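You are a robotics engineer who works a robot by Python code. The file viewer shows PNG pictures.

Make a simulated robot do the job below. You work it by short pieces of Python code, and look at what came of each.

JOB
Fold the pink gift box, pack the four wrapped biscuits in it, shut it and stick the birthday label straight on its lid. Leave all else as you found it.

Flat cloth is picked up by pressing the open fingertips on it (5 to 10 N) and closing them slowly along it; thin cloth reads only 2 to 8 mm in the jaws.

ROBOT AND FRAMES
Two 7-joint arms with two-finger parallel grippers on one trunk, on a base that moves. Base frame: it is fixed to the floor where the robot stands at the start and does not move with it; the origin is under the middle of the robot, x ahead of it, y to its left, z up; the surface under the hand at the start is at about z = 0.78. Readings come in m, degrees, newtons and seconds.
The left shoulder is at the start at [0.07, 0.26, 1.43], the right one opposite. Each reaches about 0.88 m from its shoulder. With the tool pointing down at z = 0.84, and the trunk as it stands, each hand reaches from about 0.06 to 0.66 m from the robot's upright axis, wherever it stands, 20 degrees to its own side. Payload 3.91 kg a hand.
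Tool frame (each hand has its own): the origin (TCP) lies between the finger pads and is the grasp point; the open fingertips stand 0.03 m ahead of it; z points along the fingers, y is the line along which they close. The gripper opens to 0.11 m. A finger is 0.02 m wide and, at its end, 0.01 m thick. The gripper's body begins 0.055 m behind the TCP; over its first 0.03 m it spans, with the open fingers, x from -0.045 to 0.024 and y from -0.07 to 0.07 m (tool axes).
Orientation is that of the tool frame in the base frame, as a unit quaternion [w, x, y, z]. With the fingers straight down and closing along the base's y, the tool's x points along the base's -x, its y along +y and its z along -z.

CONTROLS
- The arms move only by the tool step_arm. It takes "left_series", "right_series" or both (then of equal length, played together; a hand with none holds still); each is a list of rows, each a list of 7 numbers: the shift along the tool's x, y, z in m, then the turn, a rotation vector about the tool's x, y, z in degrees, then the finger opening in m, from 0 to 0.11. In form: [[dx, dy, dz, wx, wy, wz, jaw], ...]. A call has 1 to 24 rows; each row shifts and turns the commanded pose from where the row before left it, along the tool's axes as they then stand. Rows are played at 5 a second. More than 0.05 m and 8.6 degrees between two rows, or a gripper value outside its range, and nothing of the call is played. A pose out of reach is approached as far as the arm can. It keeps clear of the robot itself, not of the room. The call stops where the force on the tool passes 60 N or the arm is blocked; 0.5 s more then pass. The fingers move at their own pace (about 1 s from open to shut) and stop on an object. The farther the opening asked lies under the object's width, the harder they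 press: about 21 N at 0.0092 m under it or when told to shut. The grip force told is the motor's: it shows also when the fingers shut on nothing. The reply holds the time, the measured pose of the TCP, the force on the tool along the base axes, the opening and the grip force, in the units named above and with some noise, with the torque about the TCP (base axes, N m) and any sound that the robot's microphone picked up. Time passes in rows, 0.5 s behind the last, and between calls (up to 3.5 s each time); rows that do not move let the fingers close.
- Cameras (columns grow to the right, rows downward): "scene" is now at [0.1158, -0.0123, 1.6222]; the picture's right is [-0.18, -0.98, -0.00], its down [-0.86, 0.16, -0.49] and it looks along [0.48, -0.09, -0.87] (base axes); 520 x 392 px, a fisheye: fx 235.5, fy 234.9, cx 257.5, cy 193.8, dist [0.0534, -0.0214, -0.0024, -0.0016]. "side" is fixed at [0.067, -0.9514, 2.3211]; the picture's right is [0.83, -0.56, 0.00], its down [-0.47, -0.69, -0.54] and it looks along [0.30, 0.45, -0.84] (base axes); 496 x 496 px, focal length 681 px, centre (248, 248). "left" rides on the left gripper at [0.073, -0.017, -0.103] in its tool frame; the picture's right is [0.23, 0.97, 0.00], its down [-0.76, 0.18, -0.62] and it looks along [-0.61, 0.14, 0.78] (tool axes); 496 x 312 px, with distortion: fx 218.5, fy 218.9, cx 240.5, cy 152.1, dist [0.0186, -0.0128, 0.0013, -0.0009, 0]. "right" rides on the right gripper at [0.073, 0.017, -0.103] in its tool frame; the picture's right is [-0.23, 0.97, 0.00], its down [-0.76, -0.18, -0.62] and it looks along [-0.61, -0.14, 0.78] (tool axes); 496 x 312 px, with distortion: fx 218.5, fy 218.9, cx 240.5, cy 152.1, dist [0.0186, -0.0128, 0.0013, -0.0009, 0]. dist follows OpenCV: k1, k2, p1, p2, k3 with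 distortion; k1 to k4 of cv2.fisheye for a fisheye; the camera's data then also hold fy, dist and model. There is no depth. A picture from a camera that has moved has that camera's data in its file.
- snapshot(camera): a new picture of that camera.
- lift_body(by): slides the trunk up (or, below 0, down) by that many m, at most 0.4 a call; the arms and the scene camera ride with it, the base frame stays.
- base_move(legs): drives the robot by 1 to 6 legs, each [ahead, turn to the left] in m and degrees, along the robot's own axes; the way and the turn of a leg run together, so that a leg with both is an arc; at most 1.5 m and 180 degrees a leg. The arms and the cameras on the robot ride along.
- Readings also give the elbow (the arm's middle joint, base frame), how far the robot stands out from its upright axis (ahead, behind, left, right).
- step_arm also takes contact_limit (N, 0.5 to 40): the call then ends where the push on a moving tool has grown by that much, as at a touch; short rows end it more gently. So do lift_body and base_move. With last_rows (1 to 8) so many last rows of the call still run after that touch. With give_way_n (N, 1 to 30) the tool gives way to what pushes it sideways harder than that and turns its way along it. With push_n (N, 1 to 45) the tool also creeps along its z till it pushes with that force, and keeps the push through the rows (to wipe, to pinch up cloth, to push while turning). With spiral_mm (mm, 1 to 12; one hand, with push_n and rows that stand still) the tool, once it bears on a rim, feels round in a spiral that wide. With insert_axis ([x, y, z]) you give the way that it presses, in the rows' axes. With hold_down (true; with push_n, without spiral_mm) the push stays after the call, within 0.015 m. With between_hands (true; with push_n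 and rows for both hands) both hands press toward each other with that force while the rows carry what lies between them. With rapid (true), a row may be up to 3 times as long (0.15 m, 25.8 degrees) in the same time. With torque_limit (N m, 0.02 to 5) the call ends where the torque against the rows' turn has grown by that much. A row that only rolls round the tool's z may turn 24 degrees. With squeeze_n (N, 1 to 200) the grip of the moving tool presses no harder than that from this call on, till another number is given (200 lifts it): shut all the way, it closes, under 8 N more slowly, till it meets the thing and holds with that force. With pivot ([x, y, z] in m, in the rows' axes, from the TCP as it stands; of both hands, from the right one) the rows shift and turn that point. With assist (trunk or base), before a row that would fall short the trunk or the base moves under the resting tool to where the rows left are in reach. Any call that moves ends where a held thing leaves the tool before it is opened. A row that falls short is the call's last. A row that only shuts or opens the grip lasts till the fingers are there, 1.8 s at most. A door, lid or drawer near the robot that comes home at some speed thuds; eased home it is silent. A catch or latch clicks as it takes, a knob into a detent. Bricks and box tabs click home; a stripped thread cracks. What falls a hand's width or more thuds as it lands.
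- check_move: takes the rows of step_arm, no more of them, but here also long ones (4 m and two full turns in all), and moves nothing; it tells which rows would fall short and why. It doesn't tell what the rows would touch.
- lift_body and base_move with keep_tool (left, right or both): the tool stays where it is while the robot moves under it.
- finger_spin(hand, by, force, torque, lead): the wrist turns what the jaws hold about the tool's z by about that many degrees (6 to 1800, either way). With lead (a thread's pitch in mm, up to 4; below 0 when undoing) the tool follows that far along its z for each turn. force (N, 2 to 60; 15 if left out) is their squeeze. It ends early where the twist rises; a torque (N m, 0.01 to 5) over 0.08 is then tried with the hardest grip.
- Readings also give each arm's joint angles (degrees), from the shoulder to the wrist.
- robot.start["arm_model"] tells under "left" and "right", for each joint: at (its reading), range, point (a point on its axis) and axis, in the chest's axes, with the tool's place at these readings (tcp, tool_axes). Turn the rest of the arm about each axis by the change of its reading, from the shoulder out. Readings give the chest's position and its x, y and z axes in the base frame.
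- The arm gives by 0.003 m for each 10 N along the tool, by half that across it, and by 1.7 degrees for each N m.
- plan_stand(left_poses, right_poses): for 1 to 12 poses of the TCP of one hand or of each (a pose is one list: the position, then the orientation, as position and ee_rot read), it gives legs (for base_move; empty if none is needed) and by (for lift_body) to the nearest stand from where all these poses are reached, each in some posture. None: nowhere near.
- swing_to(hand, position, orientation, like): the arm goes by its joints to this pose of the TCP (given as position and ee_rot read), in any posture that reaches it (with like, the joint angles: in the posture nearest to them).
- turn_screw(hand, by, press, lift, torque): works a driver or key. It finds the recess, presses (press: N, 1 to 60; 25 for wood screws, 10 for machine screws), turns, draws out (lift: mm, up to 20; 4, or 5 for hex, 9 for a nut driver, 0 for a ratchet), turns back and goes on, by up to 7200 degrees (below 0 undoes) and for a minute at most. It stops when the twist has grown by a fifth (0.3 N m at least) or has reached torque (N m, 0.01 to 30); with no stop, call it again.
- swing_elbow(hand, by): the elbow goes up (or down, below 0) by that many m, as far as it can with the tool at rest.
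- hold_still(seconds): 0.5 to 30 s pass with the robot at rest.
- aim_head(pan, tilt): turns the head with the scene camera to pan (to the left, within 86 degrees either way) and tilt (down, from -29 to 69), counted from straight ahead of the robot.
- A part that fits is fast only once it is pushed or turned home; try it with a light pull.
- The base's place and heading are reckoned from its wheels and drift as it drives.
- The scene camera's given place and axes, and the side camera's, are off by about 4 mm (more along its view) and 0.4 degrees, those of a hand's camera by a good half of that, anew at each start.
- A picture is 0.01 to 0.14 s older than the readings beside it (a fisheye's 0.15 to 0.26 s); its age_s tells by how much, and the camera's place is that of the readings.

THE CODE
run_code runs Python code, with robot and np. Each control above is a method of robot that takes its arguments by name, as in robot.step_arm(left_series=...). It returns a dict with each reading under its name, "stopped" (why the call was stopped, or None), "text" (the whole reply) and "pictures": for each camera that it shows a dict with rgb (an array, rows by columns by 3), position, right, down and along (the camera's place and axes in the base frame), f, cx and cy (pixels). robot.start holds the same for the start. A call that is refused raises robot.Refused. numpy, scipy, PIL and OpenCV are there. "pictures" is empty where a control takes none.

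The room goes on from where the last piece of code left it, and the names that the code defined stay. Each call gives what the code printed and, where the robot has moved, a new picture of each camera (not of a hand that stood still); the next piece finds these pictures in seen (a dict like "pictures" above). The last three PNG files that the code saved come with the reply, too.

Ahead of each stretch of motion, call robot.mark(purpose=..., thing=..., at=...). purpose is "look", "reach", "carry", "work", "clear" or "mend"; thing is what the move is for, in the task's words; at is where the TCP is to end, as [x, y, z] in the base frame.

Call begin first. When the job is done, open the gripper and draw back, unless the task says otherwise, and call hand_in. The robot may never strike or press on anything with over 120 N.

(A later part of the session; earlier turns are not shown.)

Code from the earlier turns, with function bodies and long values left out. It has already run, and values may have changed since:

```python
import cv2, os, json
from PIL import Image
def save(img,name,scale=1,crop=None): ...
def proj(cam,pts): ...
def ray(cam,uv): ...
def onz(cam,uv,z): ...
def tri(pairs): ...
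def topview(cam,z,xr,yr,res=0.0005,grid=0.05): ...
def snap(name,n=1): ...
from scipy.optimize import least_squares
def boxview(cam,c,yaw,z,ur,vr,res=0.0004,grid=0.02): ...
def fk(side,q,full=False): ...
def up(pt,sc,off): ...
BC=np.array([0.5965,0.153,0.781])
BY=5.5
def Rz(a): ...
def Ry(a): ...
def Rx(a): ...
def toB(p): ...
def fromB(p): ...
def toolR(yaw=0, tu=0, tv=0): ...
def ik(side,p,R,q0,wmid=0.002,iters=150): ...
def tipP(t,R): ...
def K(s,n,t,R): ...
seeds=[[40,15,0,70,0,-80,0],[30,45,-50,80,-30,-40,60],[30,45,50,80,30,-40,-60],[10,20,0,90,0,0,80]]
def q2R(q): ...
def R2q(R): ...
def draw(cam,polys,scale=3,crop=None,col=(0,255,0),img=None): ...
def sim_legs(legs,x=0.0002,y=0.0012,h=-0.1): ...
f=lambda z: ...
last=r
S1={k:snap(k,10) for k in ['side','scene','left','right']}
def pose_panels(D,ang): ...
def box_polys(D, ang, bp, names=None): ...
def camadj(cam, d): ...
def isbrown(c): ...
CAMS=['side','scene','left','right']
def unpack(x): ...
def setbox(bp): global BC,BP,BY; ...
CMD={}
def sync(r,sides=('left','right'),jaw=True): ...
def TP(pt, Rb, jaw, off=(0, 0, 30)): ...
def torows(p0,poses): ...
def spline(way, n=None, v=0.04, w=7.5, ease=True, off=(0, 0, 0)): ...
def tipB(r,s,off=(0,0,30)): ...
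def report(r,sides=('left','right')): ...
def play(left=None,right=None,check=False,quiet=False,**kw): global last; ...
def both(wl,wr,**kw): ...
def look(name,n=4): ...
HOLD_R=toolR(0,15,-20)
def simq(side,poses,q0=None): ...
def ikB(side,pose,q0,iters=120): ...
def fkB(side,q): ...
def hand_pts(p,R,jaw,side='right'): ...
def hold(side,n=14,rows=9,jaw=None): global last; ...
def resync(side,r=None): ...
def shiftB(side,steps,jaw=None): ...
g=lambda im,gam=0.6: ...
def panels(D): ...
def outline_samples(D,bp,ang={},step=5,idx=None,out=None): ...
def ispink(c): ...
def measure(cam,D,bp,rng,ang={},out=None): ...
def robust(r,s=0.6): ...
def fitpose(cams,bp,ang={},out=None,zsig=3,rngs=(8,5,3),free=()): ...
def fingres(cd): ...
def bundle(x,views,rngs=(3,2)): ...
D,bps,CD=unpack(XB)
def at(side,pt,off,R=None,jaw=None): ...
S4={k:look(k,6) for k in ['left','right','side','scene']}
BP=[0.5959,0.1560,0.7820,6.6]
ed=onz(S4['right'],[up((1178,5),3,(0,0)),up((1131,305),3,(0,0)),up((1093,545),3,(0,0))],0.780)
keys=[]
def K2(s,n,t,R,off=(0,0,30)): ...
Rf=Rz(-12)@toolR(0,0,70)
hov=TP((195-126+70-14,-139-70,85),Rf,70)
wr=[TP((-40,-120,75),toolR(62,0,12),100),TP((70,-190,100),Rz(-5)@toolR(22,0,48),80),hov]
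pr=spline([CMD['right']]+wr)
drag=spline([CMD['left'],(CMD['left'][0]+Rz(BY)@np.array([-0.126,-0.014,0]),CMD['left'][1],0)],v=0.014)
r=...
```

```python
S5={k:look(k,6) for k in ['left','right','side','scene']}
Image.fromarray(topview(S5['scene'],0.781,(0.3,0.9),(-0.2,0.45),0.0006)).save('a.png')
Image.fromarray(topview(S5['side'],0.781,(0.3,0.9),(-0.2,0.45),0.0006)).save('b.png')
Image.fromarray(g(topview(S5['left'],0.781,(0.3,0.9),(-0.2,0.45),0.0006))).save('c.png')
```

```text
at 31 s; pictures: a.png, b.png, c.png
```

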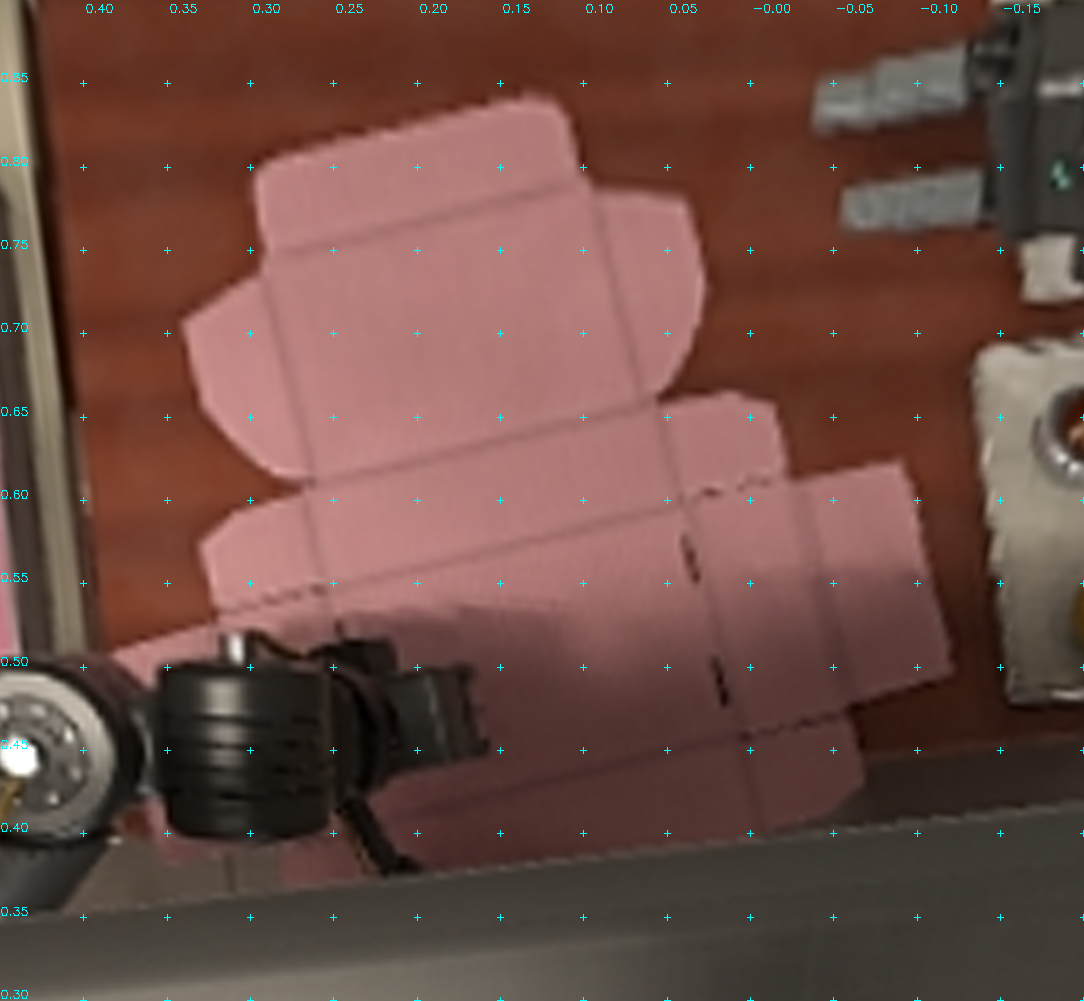

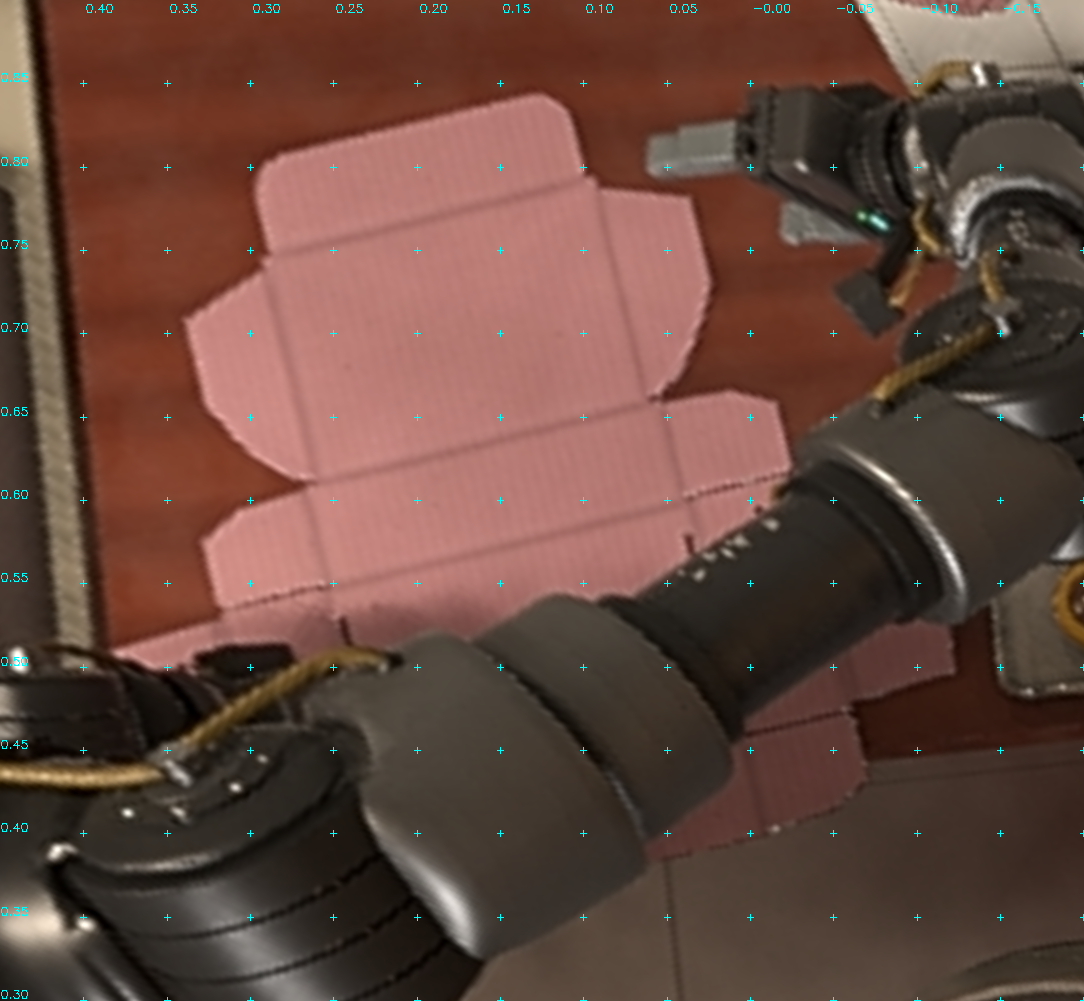

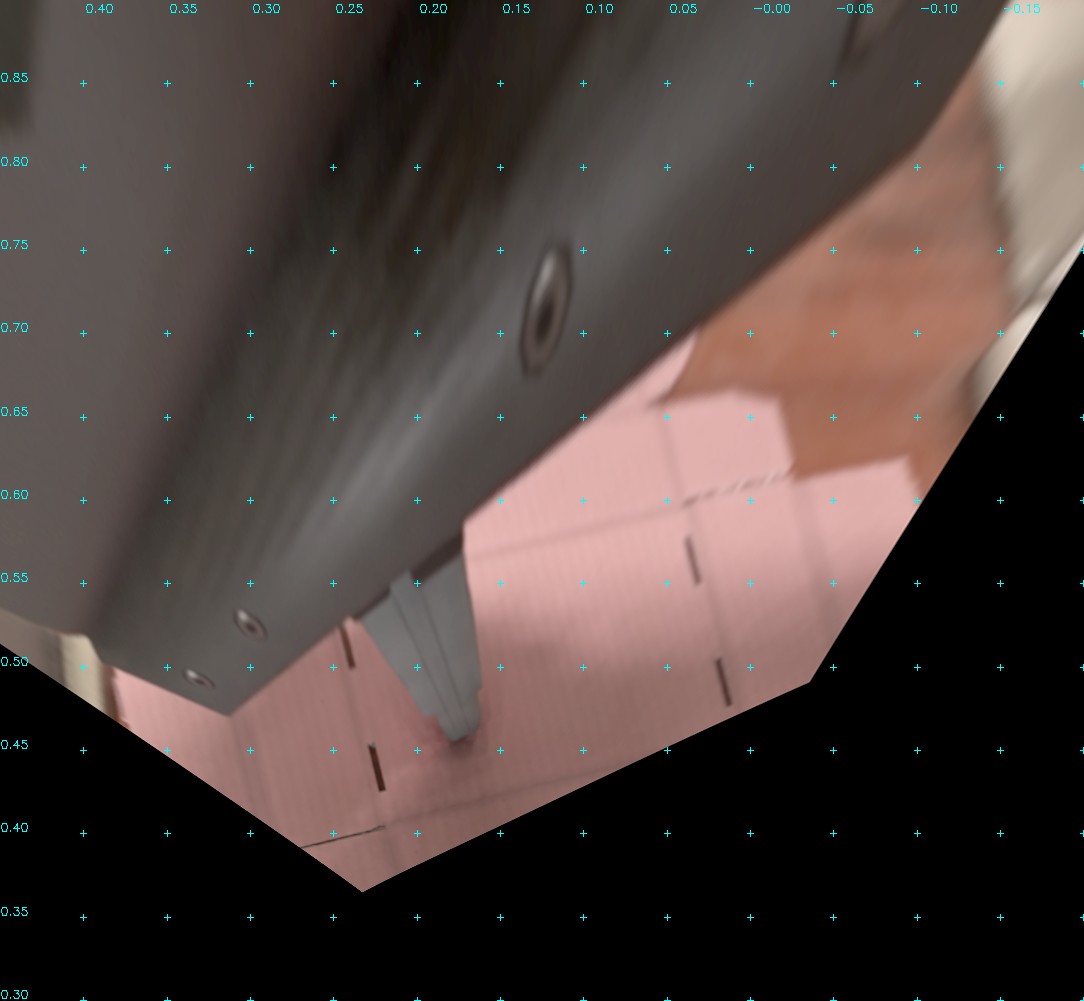

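```python
b5,_=fitpose([S5['left'],S5['right']],[0.501,0.128,0.781,13.3],zsig=1)
fitpose([S5['scene']],b5,zsig=0.01); fitpose([S5['side']],b5,zsig=0.01)
TE=np.array([0.4333,0.1017,0.78]); TY=6.3
def toT(p): return (np.asarray(p)-TE)@Rz(TY)*1000     # table frame: u from the front edge
def fromT(p): return np.asarray(p,float)/1000@Rz(TY).T+TE
setbox([b5[0],b5[1],0.782,b5[3]]); print('centre in table frame',np.round(toT(BC)),'finger',np.round(tipB(last,'left'),1))
print({n:np.round(toT(p)[:,1].max()) for n,p in box_polys(D,{},BP,['inL']).items()},'table left end',np.round(toT(onz(S5['side'],[up((215,600),7,(60,80))],0.78))))
```

```text
fit [ 0.5012  0.1294  0.7817 14.3875] {} [58, 58] rms 0.52 sd [0.28 0.15 0.18 0.09]
fit [ 0.5021  0.1309  0.7817 13.6905] {} [170] rms 0.17 sd [0.26 0.33 0.01 0.08]
fit [ 0.5034  0.1286  0.7817 13.6583] {} [138] rms 0.13 sd [0.23 0.34 0.01 0.08]
centre in table frame [71. 20.  0.] finger [-23.7  52.9   6.9]
{'inL': np.float64(272.0)} table left end [[  1. 269.  -0.]]
at 31 s; pictures: none, as the robot has not moved
```

```python
fitpose([S5['left']],b5,zsig=1);fitpose([S5['right']],b5,zsig=1)
p,R,j=CMD['left']; d=Rz(TY)@np.array([-0.031,-0.002,0])
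drag=[(p+d*t,R,0) for t in (0,0,0.08,0.24,0.42,0.6,0.78,0.93,1,1)]
robot.mark(purpose='work',thing='pink gift box',at=[float(x) for x in drag[-1][0]])
r=play(left=drag,push_n=10,insert_axis=[float(a) for a in R.T@np.array([0,0,-1.])]); sync(r,['left'])
S6={k:look(k,6) for k in ['left','right','side','scene']}
b0=[b5[0]+d[0]*1.02,b5[1]+d[1]-0.002,0.781,15]
for k in S6: bb,_=fitpose([S6[k]],b0,zsig=1 if k in('left','right') else 0.01,rngs=(12,6,3))
```

```text
fit [ 0.5014  0.1291  0.7812 13.8444] {} [59] rms 0.32 sd [0.28 0.13 0.16 0.08]
fit [ 0.5009  0.1329  0.7825 13.8622] {} [58] rms 0.10 sd [0.61 1.33 0.53 0.2 ]
t 33.3 stopped: None
  left tip [-54.   53.5   6.5] err [ 0.7 -1.8 -0.4] [ 0.1 -0.   0. ] F [ 4.9 -0.5 10.9] T [-0.01 -0.15  0.03] gap 0.0 14.2 q [ -2  23 -47 118 -39 -68  96]
  right tip [ 194.9 -219.5   85.8] err [1.2 2.3 0.8] [-0.1 -0.3  0.4] F [ 0.2  0.4 -0.3] T [0.02 0.03 0.  ] gap 0.0698 0.0 q [ 48  38 -82  61 -22  44 125]
  > left joints allow a turn about the tool's z of: [340.0, -120.0]
fit [ 0.4782  0.126   0.7815 15.511 ] {} [54] rms 0.26 sd [0.3  0.14 0.18 0.09]
fit [ 0.4781  0.1296  0.782  15.4251] {} [54] rms 0.15 sd [0.62 1.56 0.65 0.21]
fit [ 0.4804  0.1248  0.781  15.3641] {} [133] rms 0.17 sd [0.23 0.37 0.01 0.08]
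fit [ 0.4786  0.1268  0.781  15.3781] {} [165] rms 0.13 sd [0.26 0.34 0.01 0.08]
at 33 s; pictures: scene, left, side
```

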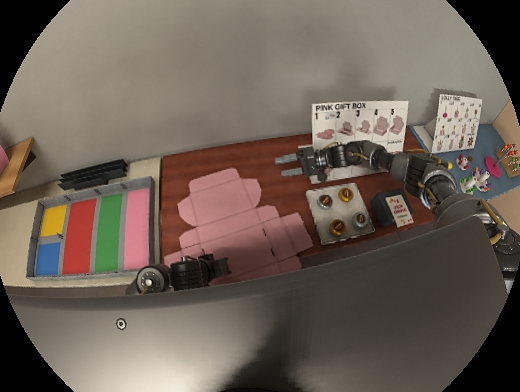

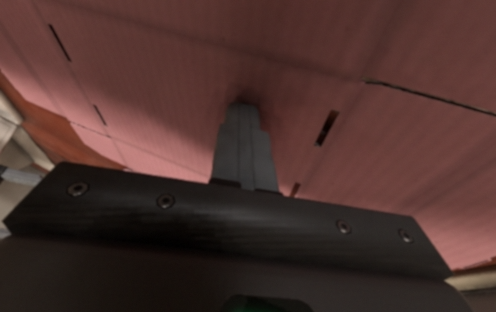

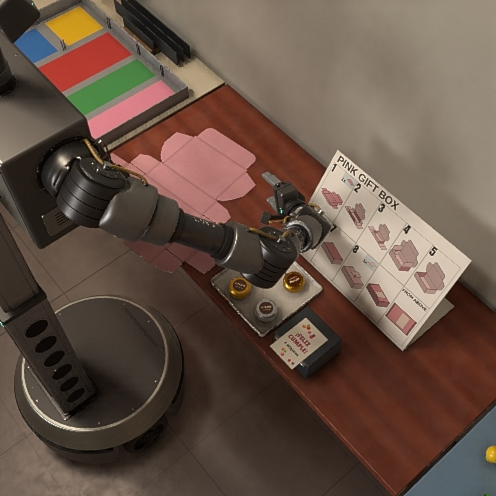

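```python
setbox([0.4782,0.126,0.782,15.5])
p,R,j=CMD['left']; co=np.array([0.010,0.009,0.030]); c0=toT(p+R@co); print('corner',np.round(c0,1),'in box',np.round(toB(p+R@co)*1000,1))
R1=Rz(TY)@toolR(0,24,-20)
tg=(fromT([-25,c0[1],c0[2]-3.5])-R1@co,R1,0)
path=spline([CMD['left'],tg],n=8,off=co*1000); c=play(left=path,check=True)
if 'every row' in c['text']:
    robot.mark(purpose='work',thing='pink gift box',at=[float(x) for x in tg[0]])
    r=play(left=path); print(np.round(toT(np.array(r['left_position'])+q2R(r['left_ee_rot'])@co),1))
```

```text
corner [ 0.  73.1  0.9] in box [-38.   60.8   0.9]
8 rows: every row is in reach
t 35.3 stopped: None
  left tip [-58.   56.8   1.7] err [-2.9  0.5 -2.5] [ 0.   0.4 -0.1] F [-0.4  0.1  3. ] T [ 0.06 -0.02 -0.03] gap 0.0 13.9 q [  2  28 -82 119  39 -64  49]
  right tip [ 213.6 -226.1   85.9] err [1.2 2.2 0.9] [-0.1 -0.3  0.4] F [ 0.7  0.1 -0.2] T [-0.02  0.01  0.03] gap 0.0698 0.1 q [ 48  38 -82  61 -22  44 125]
  > left joints allow a turn about the tool's z of: [280.0, -160.0]
[-28.2  73.1  -5.2]
at 35 s; pictures: scene, left, side
```

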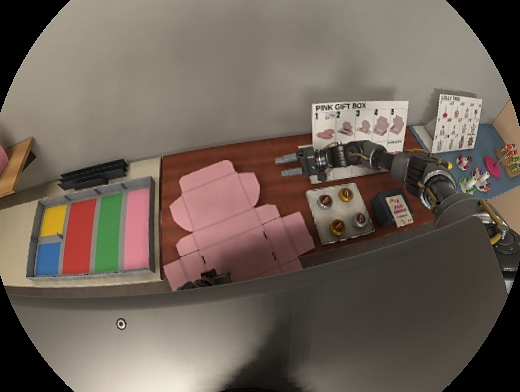

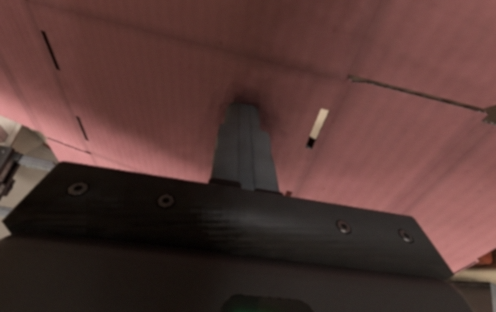

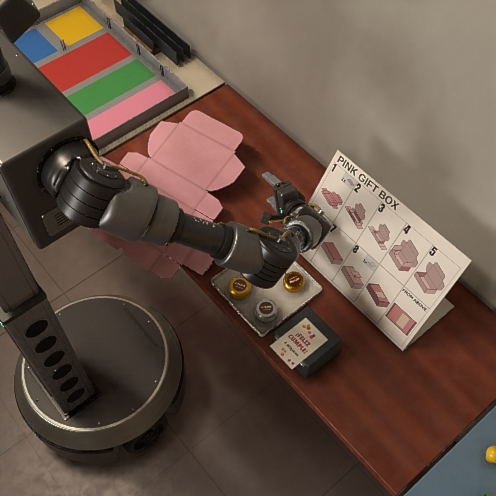

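```python
def bpR(bp):
    R=Rz(bp[3])
    if len(bp)>4: R=Rz(TY)@Ry(-bp[4])@Rx(bp[5])@Rz(-TY)@R   # bp[4]: far end up, about the table's edge direction
    return R
def box_polys(D,ang,bp,names=None):
    P,T=pose_panels(D,ang);out={}; Rb=bpR(bp)
    for n,(par,hp,ax,poly) in P.items():
        if names and n not in names: continue
        pl=np.c_[np.array(poly+[poly[0]],float),np.zeros(len(poly)+1)]
        out[n]=((pl@T[n][0].T+T[n][1])/1000)@Rb.T+np.array(bp[:3])
    return out
def camrigid(c,dxy,dyaw,ctr):
    c=dict(c);R=Rz(dyaw); c['position']=R@(c['position']-ctr)+ctr+np.array([dxy[0],dxy[1],0])
    for k in('right','down','along'): c[k]=R@c[k]
    return c
SIDEFIX=[((-0.0022,0.0012),0.15,np.array([0.48,0.126,0.78]))]
def look(name,n=4):
    c=camadj(snap(name,n),CD[name])
    if name=='side':
        for f in SIDEFIX: c=camrigid(c,*f)
    return c
def lookall(n=5): return {k:look(k,n) for k in CAMS}
def fitpose(cams,bp,ang={},out=None,zsig=3,rngs=(8,5,3),free=(),tsig=0.01,psig=10,ysig=3,asig=15):
    bp=list(bp)+[0,0][:6-len(bp)]
    x=np.zeros(6+len(free)); sg=np.r_[psig,psig,zsig,ysig,tsig,min(tsig,0.5),[asig]*len(free)]
    mk=lambda x:([bp[0]+x[0]/1000,bp[1]+x[1]/1000,bp[2]+x[2]/1000,bp[3]+x[3],bp[4]+x[4],bp[5]+x[5]],{**ang,**{k:ang.get(k,0)+x[6+i] for i,k in enumerate(free)}})
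    for rng in rngs:
        b,a=mk(x); M=[measure(c,D,b,rng if c.get('model')=='radial' else rng/2,a,out) for c in cams]
        def res(x):
            b,a=mk(x); r=[x/sg]
            for c,m in zip(cams,M):
                if m: r.append(robust(((proj(c,outline_samples(D,b,a,idx=[q[0] for q in m])[0])-np.array([q[1] for q in m]))*np.array([q[2] for q in m])).sum(1)))
            return np.concatenate(r)
        o=least_squares(res,x); x=o.x
    b,a=mk(x); print('fit',np.round(b,4),{k:round(float(a[k]),1) for k in free},[len(m) for m in M],'rms %.2f'%(0.6*np.sqrt(np.mean(o.fun**2))),'sd',np.round(np.sqrt(np.diag(np.linalg.inv(o.jac.T@o.jac))),1))
    return b,a
S7=lookall()
b0=[0.464,0.1245,0.790,16.5,13,0]
b7,a7=fitpose([S7['scene'],S7['side'],S7['right']],b0,{'back':-5},free=['back','lid','tuck','dustR','dustL','outR','outL'],tsig=5,zsig=4,rngs=(20,14,8,4,3),asig=5)
def show(S,b,a,names=('scene','side','right','left'),extra=[],gam=0.75):
    pls=list(box_polys(D,a,b).values())+list(extra); ims=[]
    for k in names:
        c=dict(S[k]);c['rgb']=g(c['rgb'],gam)
        if k in('scene','side'):
            uv=proj(c,np.array(b[:3])+[0.05,0,0.06]); h=75 if k=='scene' else 112
            x0,y0=[int(np.clip(v-h,0,m-2*h)) for v,m in zip(uv,c['rgb'].shape[1::-1])]
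            im=draw(c,pls,900/(2*h) ,(x0,y0,x0+2*h,y0+2*h)); ims.append(cv2.resize(im,(900,900)))
        else: Image.fromarray(draw(c,pls,3,(0,0,496,260))).save('o_%s.png'%k)
    if ims: Image.fromarray(np.concatenate(ims,1)).save('o_fix.png')
show(S7,b7,a7)
```

```text
fit [4.56500e-01 1.23200e-01 7.90000e-01 1.85654e+01 1.76472e+01 4.20000e-03] {'back': -2.5, 'lid': 0.3, 'tuck': -0.5, 'dustR': 4.5, 'dustL': 0.9, 'outR': -0.6, 'outL': -0.1} [169, 131, 7] rms 0.21 sd [0.5 0.4 1.8 0.1 1.2 0.3 2.1 2.  1.6 1.2 1.6 1.2 1.5]
at 35 s; pictures: o_right.png, o_left.png, o_fix.png
```

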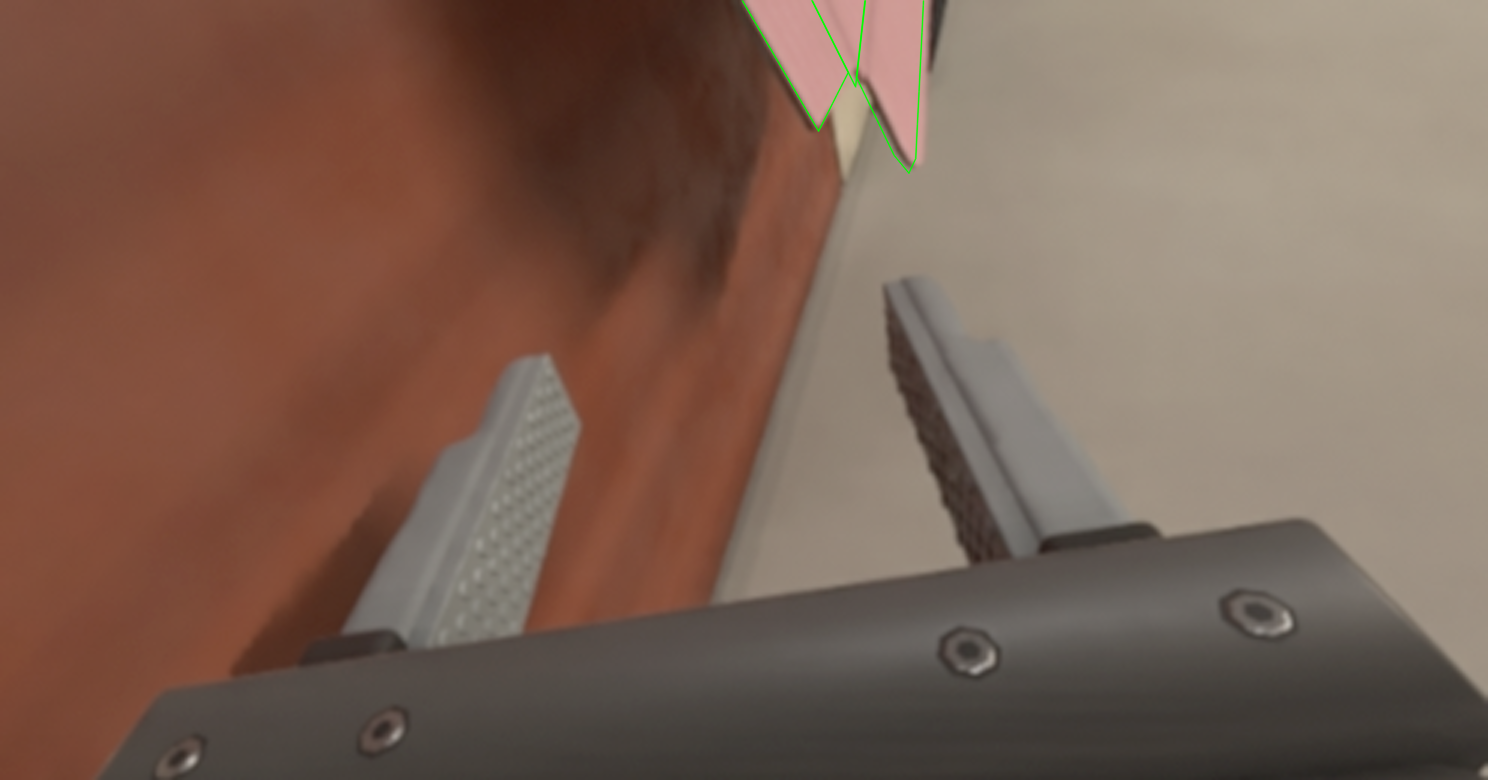

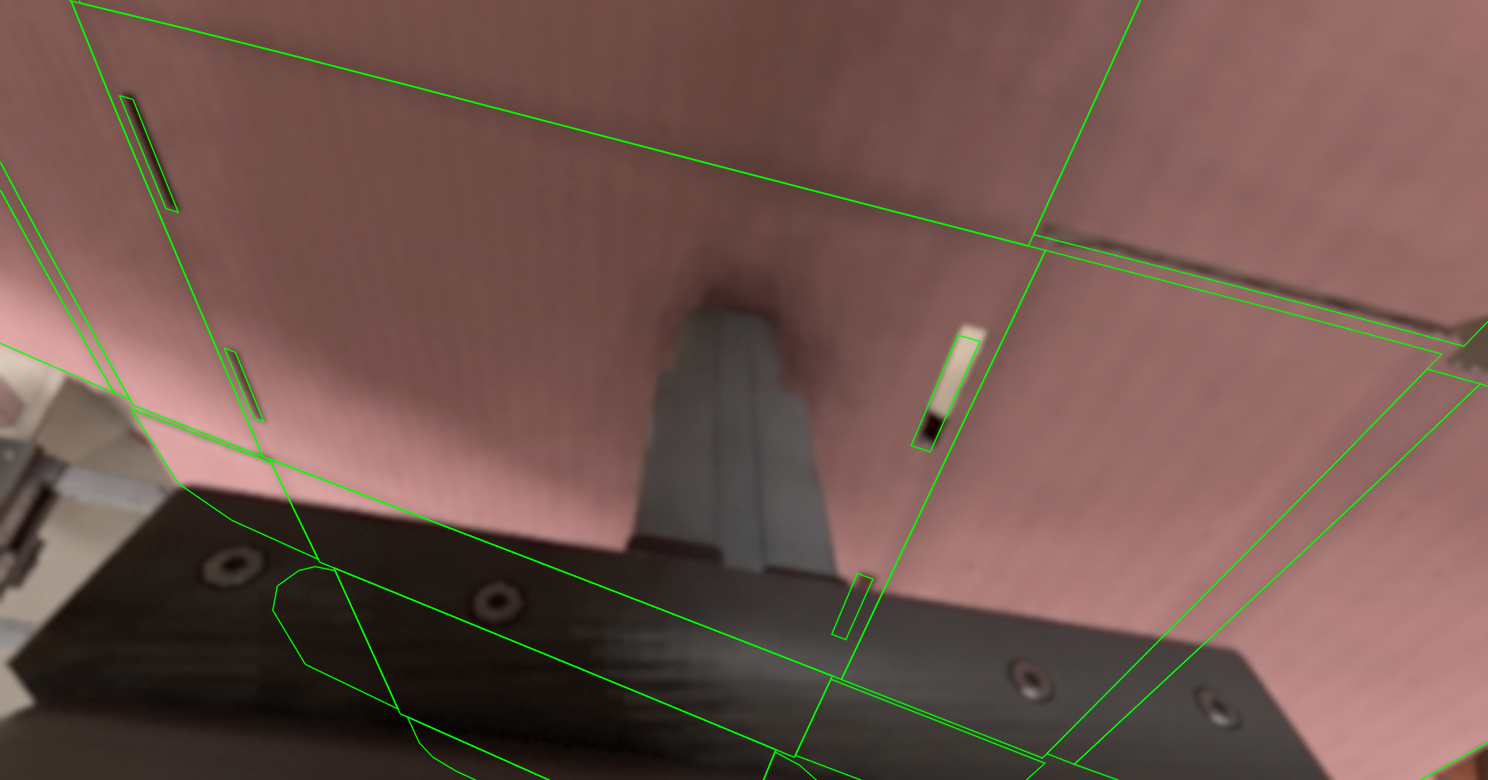

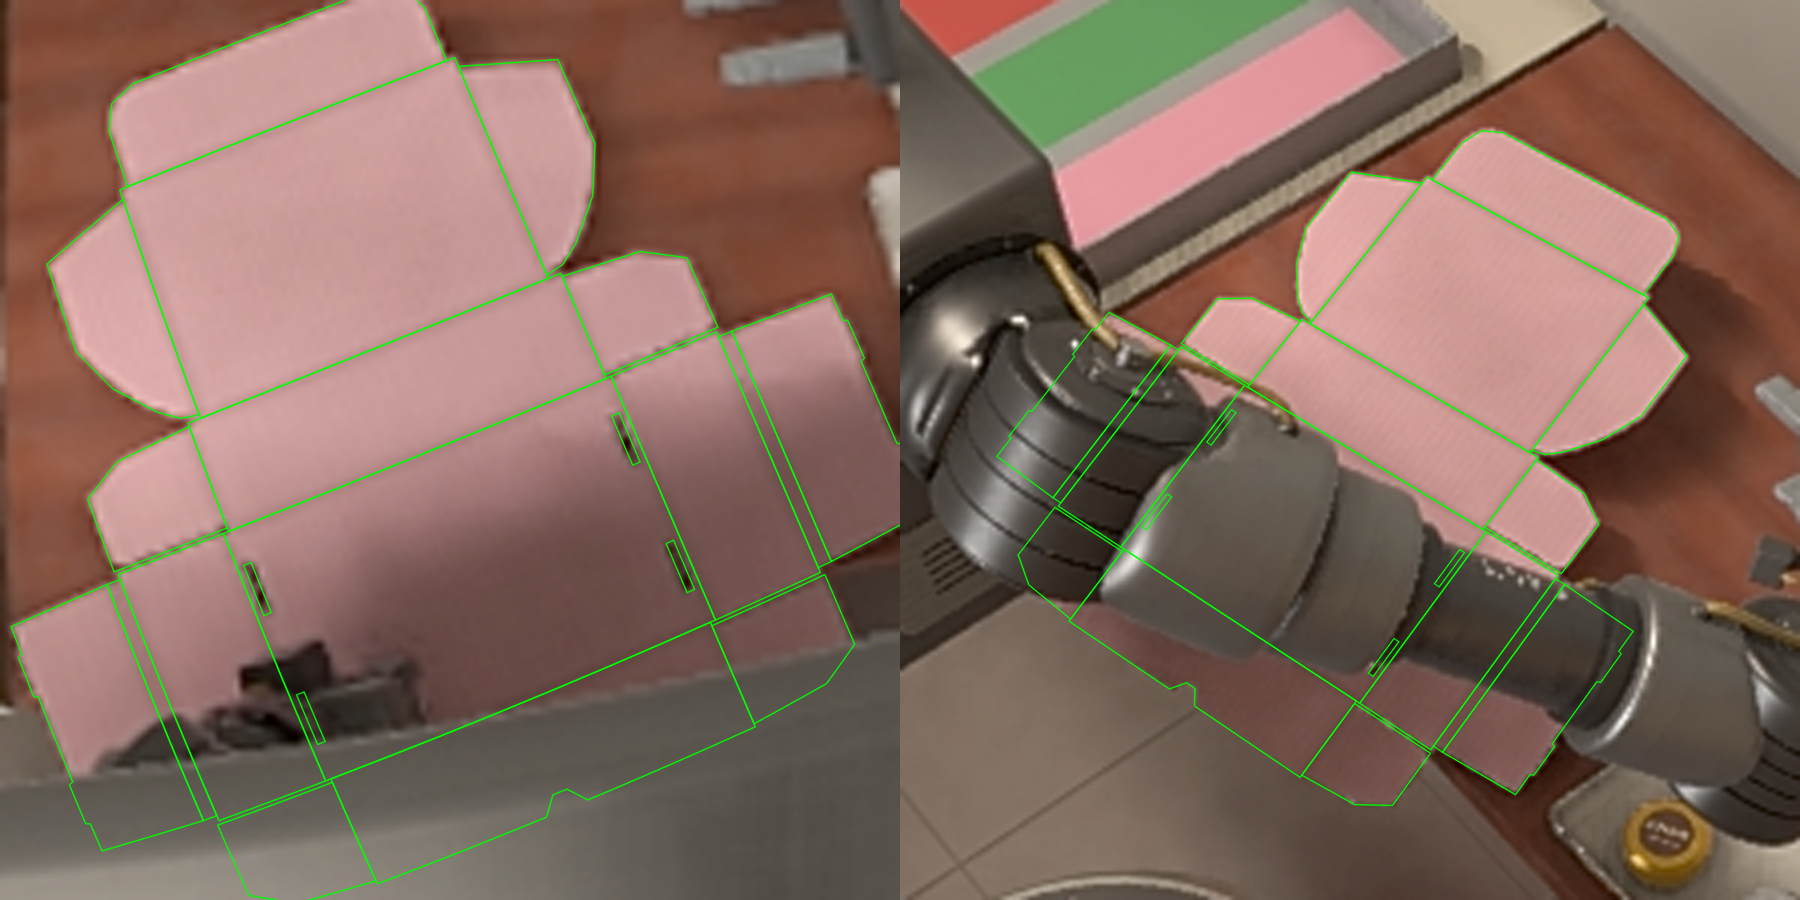

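```python
def oldB(p): return np.asarray(p,float)/1000@Rz(5.56).T+np.array([0.5921,0.156,0.78])
def quad(a,b,c,st=12):
    a,b,c=map(np.array,(a,b,c)); n=max(2,int(np.linalg.norm(b-a)/st)+1); m=max(2,int(np.linalg.norm(c-a)/st)+1)
    return (a+np.linspace(0,1,n)[:,None,None]*(b-a)+np.linspace(0,1,m)[None,:,None]*(c-a)).reshape(-1,3)
def makeenv():
    E={}
    E['table']=oldB(quad((-166,-900,0),(346,-900,0),(-166,600,0),10))
    E['tray']=oldB(quad((-140,-495,12),(75,-495,12),(-140,-287,12)))
    E['bisc']=oldB(np.concatenate([quad((u-27,v-27,30),(u+27,v-27,30),(u-27,v+27,30),9) for u,v in [(-97,-358),(-86,-450),(22,-432),(8,-343)]]))
    E['card']=oldB(quad((110,-325,0),(110,-750,0),(257,-325,257)))
    E['block']=oldB(quad((-140,-657,81),(-28,-657,81),(-140,-538,81)))
    E['grey']=oldB(quad((-142,272,52),(210,272,52),(-142,600,52)))
    E['wall']=oldB(quad((350,-700,0),(350,500,0),(350,-700,600),25))
    return E
ENV=makeenv()
def panel_pts(ang,bp,st=6):
    P,T=pose_panels(D,ang);Rb=bpR(bp);out={}
    for n,(par,hp,ax,poly) in P.items():
        if n.startswith('slot'): continue
        pl=np.array(poly,np.float32); lo,hi=pl.min(0),pl.max(0)
        gq=np.array([(a,b) for a in np.arange(lo[0],hi[0],st*1.5) for b in np.arange(lo[1],hi[1],st*1.5) if cv2.pointPolygonTest(pl,(float(a),float(b)),False)>=0]).reshape(-1,2)
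        ed=np.concatenate([np.linspace(pl[i],pl[(i+1)%len(pl)],max(2,int(np.linalg.norm(pl[i]-pl[(i+1)%len(pl)])/4))) for i in range(len(pl))])
        q=np.r_[gq,ed]; q=np.c_[q,np.full(len(q),-1.)]
        out[n]=((q@T[n][0].T+T[n][1])/1000)@Rb.T+np.array(bp[:3])
    return out
def prims(side,pose,q=None):
    p,R,j=pose; h=j*500; cy=17 if side=='right' else -17
    bx={'f+':[(-10,h,0),(10,h+10,30)],'f-':[(-10,-h-10,0),(10,-h,30)],'F+':[(-11,h,-55),(11,h+17,8)],'F-':[(-11,-h-17,-55),(11,-h,8)],
        'body':[(-45,-70,-105),(24,70,-55)],'cam':[(58,cy-20,-130),(100,cy+20,-92)],'mount':[(20,cy-10,-135),(70,cy+10,-105)]}
    out={k:('box',p,R,np.array(v[0])/1000,np.array(v[1])/1000) for k,v in bx.items()}
    out['flange']=('cap',p-0.145*R[:,2],p-0.17*R[:,2],0.045); out['w6']=('cap',p-0.19*R[:,2],p-0.19*R[:,2],0.060)
    if q is not None:
        pts=fkB(side,q)[2]; out['w5']=('cap',pts[4],pts[4],0.06); out['fore']=('cap',pts[4],pts[3],0.047); out['elb']=('cap',pts[3],pts[3],0.07)
    return out
def sdist(pr,X):
    if pr[0]=='box':
        _,p,R,lo,hi=pr; L=(X-p)@R; d=np.maximum(lo-L,L-hi); return np.linalg.norm(np.maximum(d,0),axis=1)+np.minimum(d.max(1),0)
    _,a,b,r=pr; ab=b-a; t=np.clip((X-a)@ab/(ab@ab+1e-12),0,1); return np.linalg.norm(X-a-t[:,None]*ab,axis=1)-r
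_sph=np.random.default_rng(0).normal(size=(120,3));_sph/=np.linalg.norm(_sph,axis=1,keepdims=True)
def prim_pts(prs):
    o=[]
    for pr in prs.values():
        if pr[0]=='box':
            _,p,R,lo,hi=pr; G=np.stack(np.meshgrid(*[np.linspace(lo[i],hi[i],max(2,int((hi[i]-lo[i])/0.015)+1)) for i in range(3)]),-1).reshape(-1,3); o.append(G@R.T+p)
        else:
            for t in np.linspace(0,1,1+int(np.linalg.norm(pr[2]-pr[1])/0.04)): o.append(pr[1]+t*(pr[2]-pr[1])+pr[3]*_sph)
    return np.concatenate(o)
def clear(side,poses,boxes=None,other=None,q0=None,lim=15,skip=(),arm=True,ret=False):
    qs=simq(side,poses,q0) if arm else [(None,0,99)]*len(poses); worst={}
    os_='left' if side=='right' else 'right'
    for i,(ps,(q,e,m)) in enumerate(zip(poses,qs)):
        ob=dict(ENV)
        if boxes is not None: ob.update(boxes(i) if callable(boxes) else boxes)
        if other is not False:
            op=other[min(i,len(other)-1)] if other is not None else CMD[os_]
            ob['other']=prim_pts(prims(os_,op,np.array(last[os_+'_joint angles']) if other is None else None))
        for k,pr in prims(side,ps,q).items():
            for n,X in ob.items():
                if (k,n) in skip or n in skip: continue
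                d=sdist(pr,X).min()*1000
                if d<lim and d<worst.get((k,n),(99,))[0]: worst[(k,n)]=(d,i)
    if ret: return worst,qs
    print(side,len(poses),'rows; near:',', '.join('%s/%s %.0f@%d'%(k[0],k[1],v[0],v[1]) for k,v in sorted(worst.items(),key=lambda a:a[1][0])))
    if arm: print('   q end',np.round(qs[-1][0]).astype(int),'min margin %.0f'%min(a[2] for a in qs),'max err %.4f'%max(a[1] for a in qs))
    return qs
def onpanel(name,ang,bp,pt,Rp,jaw,off=(0,0,30)):
    # tool pose given in a panel's flat coordinates (mm), carried along with that panel
    P,T=pose_panels(D,ang);Rb=bpR(bp); R=Rb@T[name][0]@Rp
    p=(T[name][0]@np.array(pt,float)+T[name][1])/1000@Rb.T+np.array(bp[:3])
    return (p-R@np.array(off,float)/1000,R,jaw/1000)
a7['dustR']=2
resync('right')
for yawg,bend in [(-20,25),(-25,25),(-20,30),(-15,22)]:
    RG=Rz(yawg)@toolR(0,0,90); GP=(205,-114,-1)
    ab=dict(a7,dustR=bend); gp=onpanel('dustR',ab,b7,GP,RG,50)
    print(yawg,bend,'tip',np.round(toT(gp[0]+0.03*gp[1][:,2])),'z',np.round(gp[1][:,2]@Rz(TY),2))
    clear('right',[gp]*4,panel_pts(a7,b7),lim=30)
```

```text
-20 25 tip [240. -48.  77.] z [ 0.26  0.9  -0.35]
right 4 rows; near: F-/dustR 4@0, f-/dustR 7@0, f+/dustR 26@0, f+/lid 26@0, f-/lid 27@0
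   q end [ 38  35 -76  80 -16  18 102] min margin 58 max err 0.0000
-25 25 tip [240. -48.  77.] z [ 0.33  0.89 -0.31]
right 4 rows; near: F-/dustR 4@0, f-/dustR 7@0, f+/dustR 26@0, f+/lid 26@0, f-/lid 26@0
   q end [ 34  35 -74  82 -11  16 101] min margin 58 max err 0.0000
-20 30 tip [239. -48.  78.] z [ 0.28  0.86 -0.42]
right 4 rows; near: F-/dustR 0@0, f-/dustR 4@0, f+/lid 26@0, f+/dustR 26@0, f-/lid 27@0
   q end [ 39  36 -76  85 -16  11 102] min margin 59 max err 0.0000
-15 22 tip [240. -49.  76.] z [ 0.16  0.93 -0.34]
right 4 rows; near: F-/dustR 7@0, f-/dustR 10@0, f+/dustR 27@0, f+/lid 27@0, f-/lid 27@0
   q end [ 41  33 -77  75 -21  26 102] min margin 56 max err 0.0000
at 35 s; pictures: none, as the robot has not moved
```

```python
BPt=[*fromT([42,14,0])[:2],0.782,TY,0,0]
def lerp(a,b,t):
    if isinstance(a,dict): return {k:a.get(k,0)*(1-t)+b.get(k,0)*t for k in set(a)|set(b)}
    return [x*(1-t)+y*t for x,y in zip(a,b)]
for yawg in (-8,-3):
    RG=Rz(yawg)@toolR(0,0,90); GP=(224,-114,-1); bend=20
    gp=onpanel('dustR',dict(a7,dustR=bend),b7,GP,RG,56)
    pre=(gp[0]-0.055*gp[1][:,2]+0.012*gp[1][:,1],gp[1],0.066)
    pa=spline([CMD['right'],pre,(gp[0]+0.009*gp[1][:,1],gp[1],0.056)],v=0.03)
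    qs=clear('right',pa,panel_pts(a7,b7),lim=25)
    st=[(lerp(dict(a7,dustR=bend),dict(back=30,dustR=bend),t),lerp(b7,BPt,t)) for t in np.linspace(0,1,9)]
    st+=[(dict(back=b,lid=np.interp(b,[30,60,105],[0,0,-10]),dustR=np.interp(b,[30,60,105],[bend,bend,0])),BPt) for b in np.linspace(37.5,105,10)]
    pb=[onpanel('dustR',a,b,GP,RG,0) for a,b in st]
    clear('right',pb,lambda i:panel_pts(*st[i]),q0=qs[-1][0],lim=25,skip=('dustR','lid'),other=[(fromT([42,64,5])-0.03*(Rz(TY)@toolR(0,24,-20))[:,2],Rz(TY)@toolR(0,24,-20),0)])
```

```text
right 8 rows; near: body/card -1@0, f-/dustR 0@5, F-/dustR 2@6, f-/lid 22@7
   q end [ 46  28 -75  65 -35  33  98] min margin 49 max err 0.0000
right 19 rows; near: cam/tray 17@18
   q end [ 25  45 -71  88 -15  54  23] min margin 48 max err 0.0000
right 8 rows; near: body/card -4@0, f-/dustR 0@5, F-/dustR 1@6, f-/lid 22@7
   q end [ 50  26 -79  60 -39  38  97] min margin 45 max err 0.0000
right 19 rows; near: 
   q end [ 25  47 -70  92 -18  48  22] min margin 44 max err 0.0000
at 35 s; pictures: none, as the robot has not moved
```

```python
def boxedges(pr):
    _,p,R,lo,hi=pr; c=lambda i,j,k:p+R@np.array([(lo,hi)[i][0],(lo,hi)[j][1],(lo,hi)[k][2]])
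    return [np.array([c(0,0,k),c(1,0,k),c(1,1,k),c(0,1,k),c(0,0,k)]) for k in(0,1)]+[np.array([c(i,j,0),c(i,j,1)]) for i in(0,1) for j in(0,1)]
def handlines(side,pose): return [e for pr in prims(side,pose).values() if pr[0]=='box' for e in boxedges(pr)]
cardl=[oldB([(110,-325,0),(110,-750,0),(257,-750,257),(257,-325,257),(110,-325,0)])]
df=np.abs(S7['side']['rgb'].astype(int)-S1['side']['rgb']).max(2).clip(0,60)*4
a=draw(S7['side'],handlines('right',CMD['right'])+cardl,6,(230,140,380,290)); b=cv2.resize(np.dstack([df]*3).astype(np.uint8),(900,900))
Image.fromarray(np.concatenate([a,b],1)).save('a.png')
Image.fromarray(draw(S7['scene'],handlines('right',CMD['right'])+cardl,8,(260,90,420,220))).save('b.png')
```

```text
at 35 s; pictures: a.png, b.png
```

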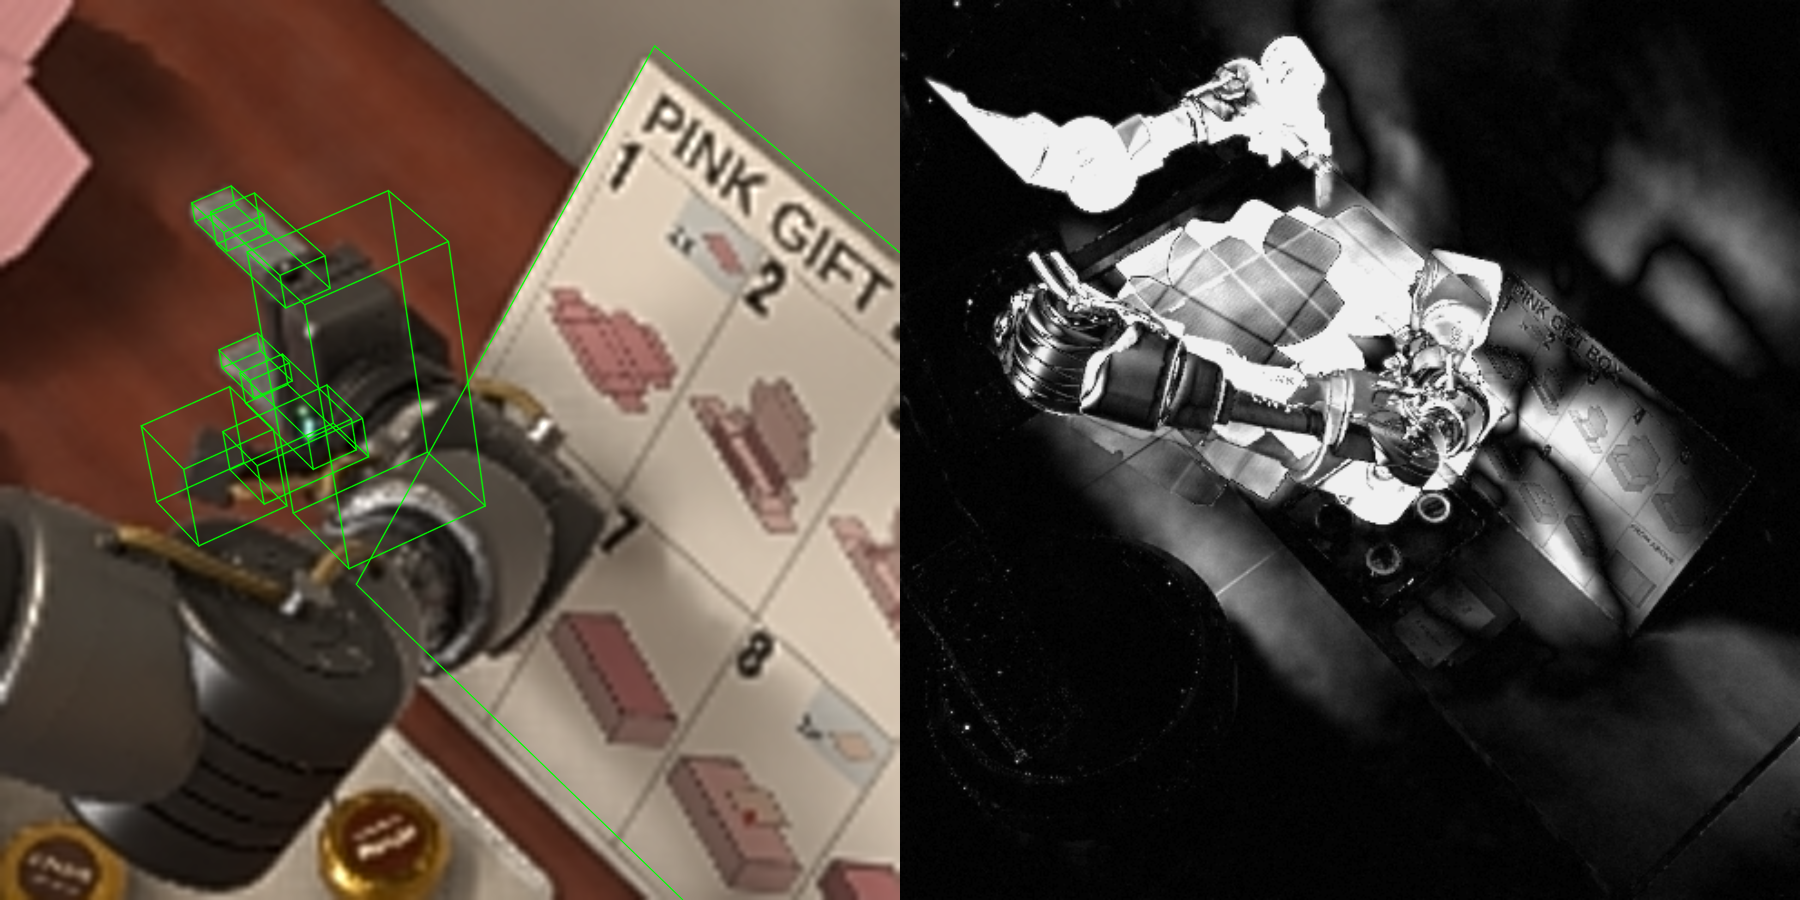

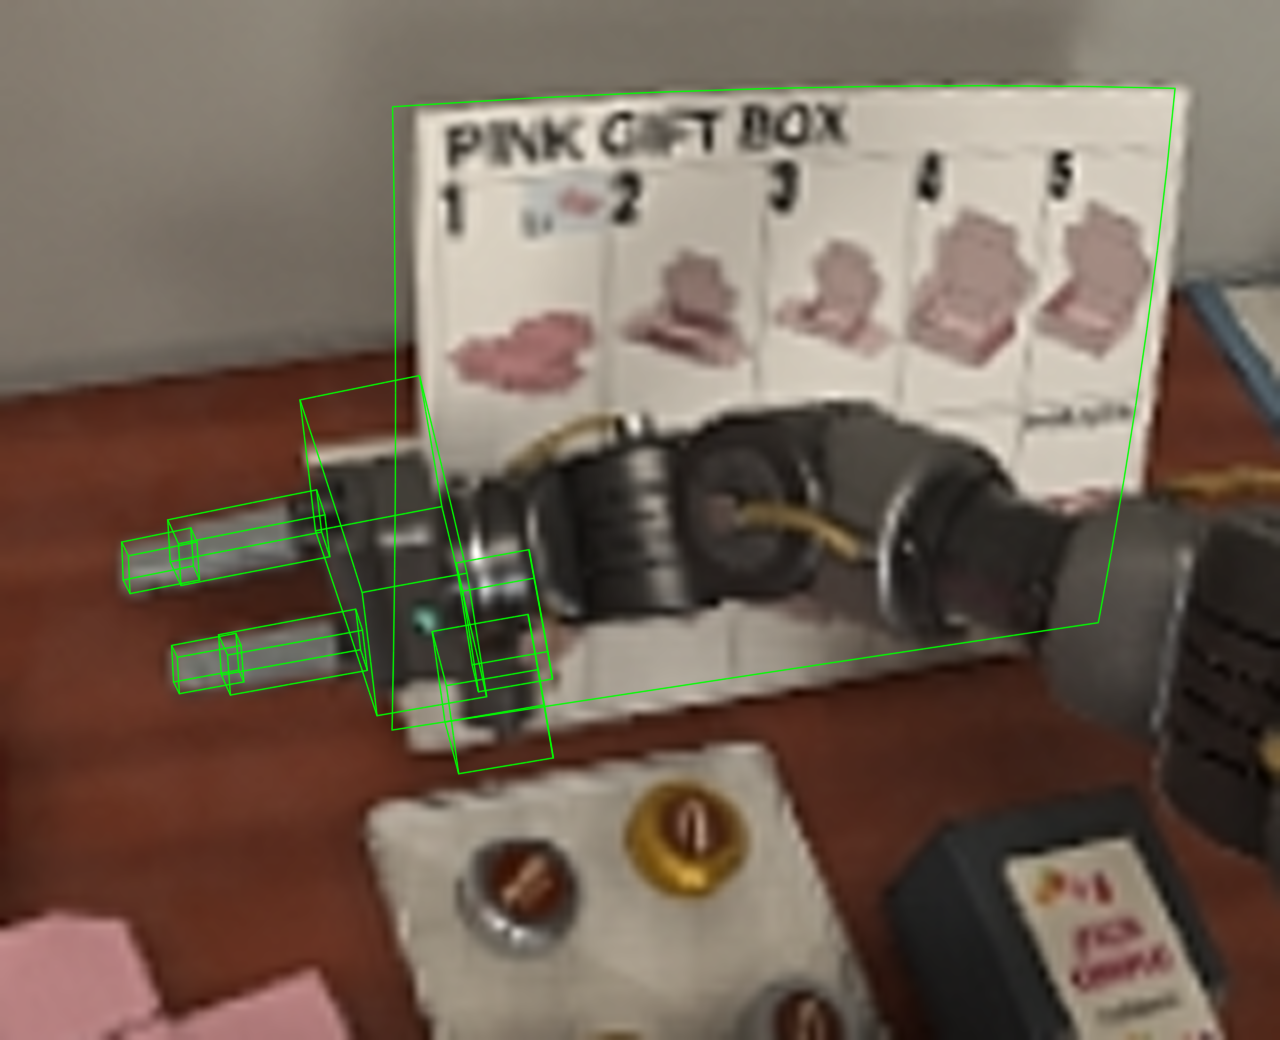

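```python
def prims(side,pose,q=None):
    p,R,j=pose; h=j*500; cy=17 if side=='right' else -17
    bx={'f+':[(-10,h,0),(10,h+10,30)],'f-':[(-10,-h-10,0),(10,-h,30)],'F+':[(-12,h,-62),(12,h+17,8)],'F-':[(-12,-h-17,-62),(12,-h,8)],
        'body':[(-42,-56,-105),(24,56,-55)],'cam':[(58,cy-17,-124),(94,cy+17,-92)],'mount':[(20,cy-10,-135),(70,cy+10,-105)]}
    out={k:('box',p,R,np.array(v[0])/1000,np.array(v[1])/1000) for k,v in bx.items()}
    out['flange']=('cap',p-0.14*R[:,2],p-0.17*R[:,2],0.042); out['w6']=('cap',p-0.19*R[:,2],p-0.19*R[:,2],0.060)
    if q is not None:
        pts=fkB(side,q)[2]; out['w5']=('cap',pts[4],pts[4],0.06); out['fore']=('cap',pts[4],pts[3],0.047); out['elb']=('cap',pts[3],pts[3],0.07)
    return out
ENV['card']=oldB(quad((100,-333,0),(100,-755,0),(255,-333,257)))
RG=Rz(-5)@toolR(0,0,90); GP=(222,-114,-1); bend=20
gp=onpanel('dustR',dict(a7,dustR=bend),b7,GP,RG,52)
pre=(gp[0]-0.058*gp[1][:,2]-0.012*gp[1][:,1],gp[1],0.062)
pa=spline([CMD['right'],pre,(gp[0]-0.008*gp[1][:,1],gp[1],0.052)],v=0.025)
clear('right',pa,panel_pts(a7,b7),lim=25); c=play(right=pa,check=True)
if 'every row' in c['text']:
    robot.mark(purpose='reach',thing='lid flap of the pink gift box',at=[float(x) for x in gp[0]])
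    r=play(right=pa)
    S8=lookall(); b8,a8=fitpose([S8['scene'],S8['side'],S8['right']],b7,a7,free=['back','lid','tuck','dustR','dustL','outR','outL'],tsig=3,zsig=2,rngs=(6,4,3),asig=3)
    show(S8,b8,a8,('right','scene','side'))
```

```text
right 8 rows; near: body/card -3@0, F-/dustR 18@7, f-/dustR 18@6, f+/dustR 21@7, f+/lid 21@7, w6/card 23@2
   q end [ 49  25 -79  57 -37  39  96] min margin 47 max err 0.0000
8 rows: every row is in reach
t 38.1 stopped: None
  left tip [-58.2  56.8   1.5] err [-3.1  0.5 -2.6] [ 0.2  0.4 -0.2] F [0.7 0.  2.6] T [ 0.01 -0.   -0.01] gap 0.0 15.0 q [  2  28 -82 119  40 -64  49]
  right tip [ 195.1 -101.4   74.9] err [-2.9 -1.4  1.7] [ 0.1 -0.3  0.1] F [-0.4 -0.2  0.6] T [-0.02 -0.03  0.02] gap 0.052 0.0 q [ 53  28 -94  62 -18  41 109]
  > right joints allow a turn about the tool's z of: [120.0, -320.0]
fit [ 0.4558  0.123   0.7904 18.7199 17.0883 -0.0994] {'back': -1.9, 'lid': -0.2, 'tuck': 0.7, 'dustR': 5.4, 'dustL': 2.4, 'outR': -1.0, 'outL': 0.6} [159, 116, 13] rms 0.27 sd [0.4 0.3 1.3 0.1 1.  0.3 1.8 1.6 1.4 1.4 1.2 1.  1.4]
at 38 s; pictures: scene, right, side, o_right.png, o_fix.png
```

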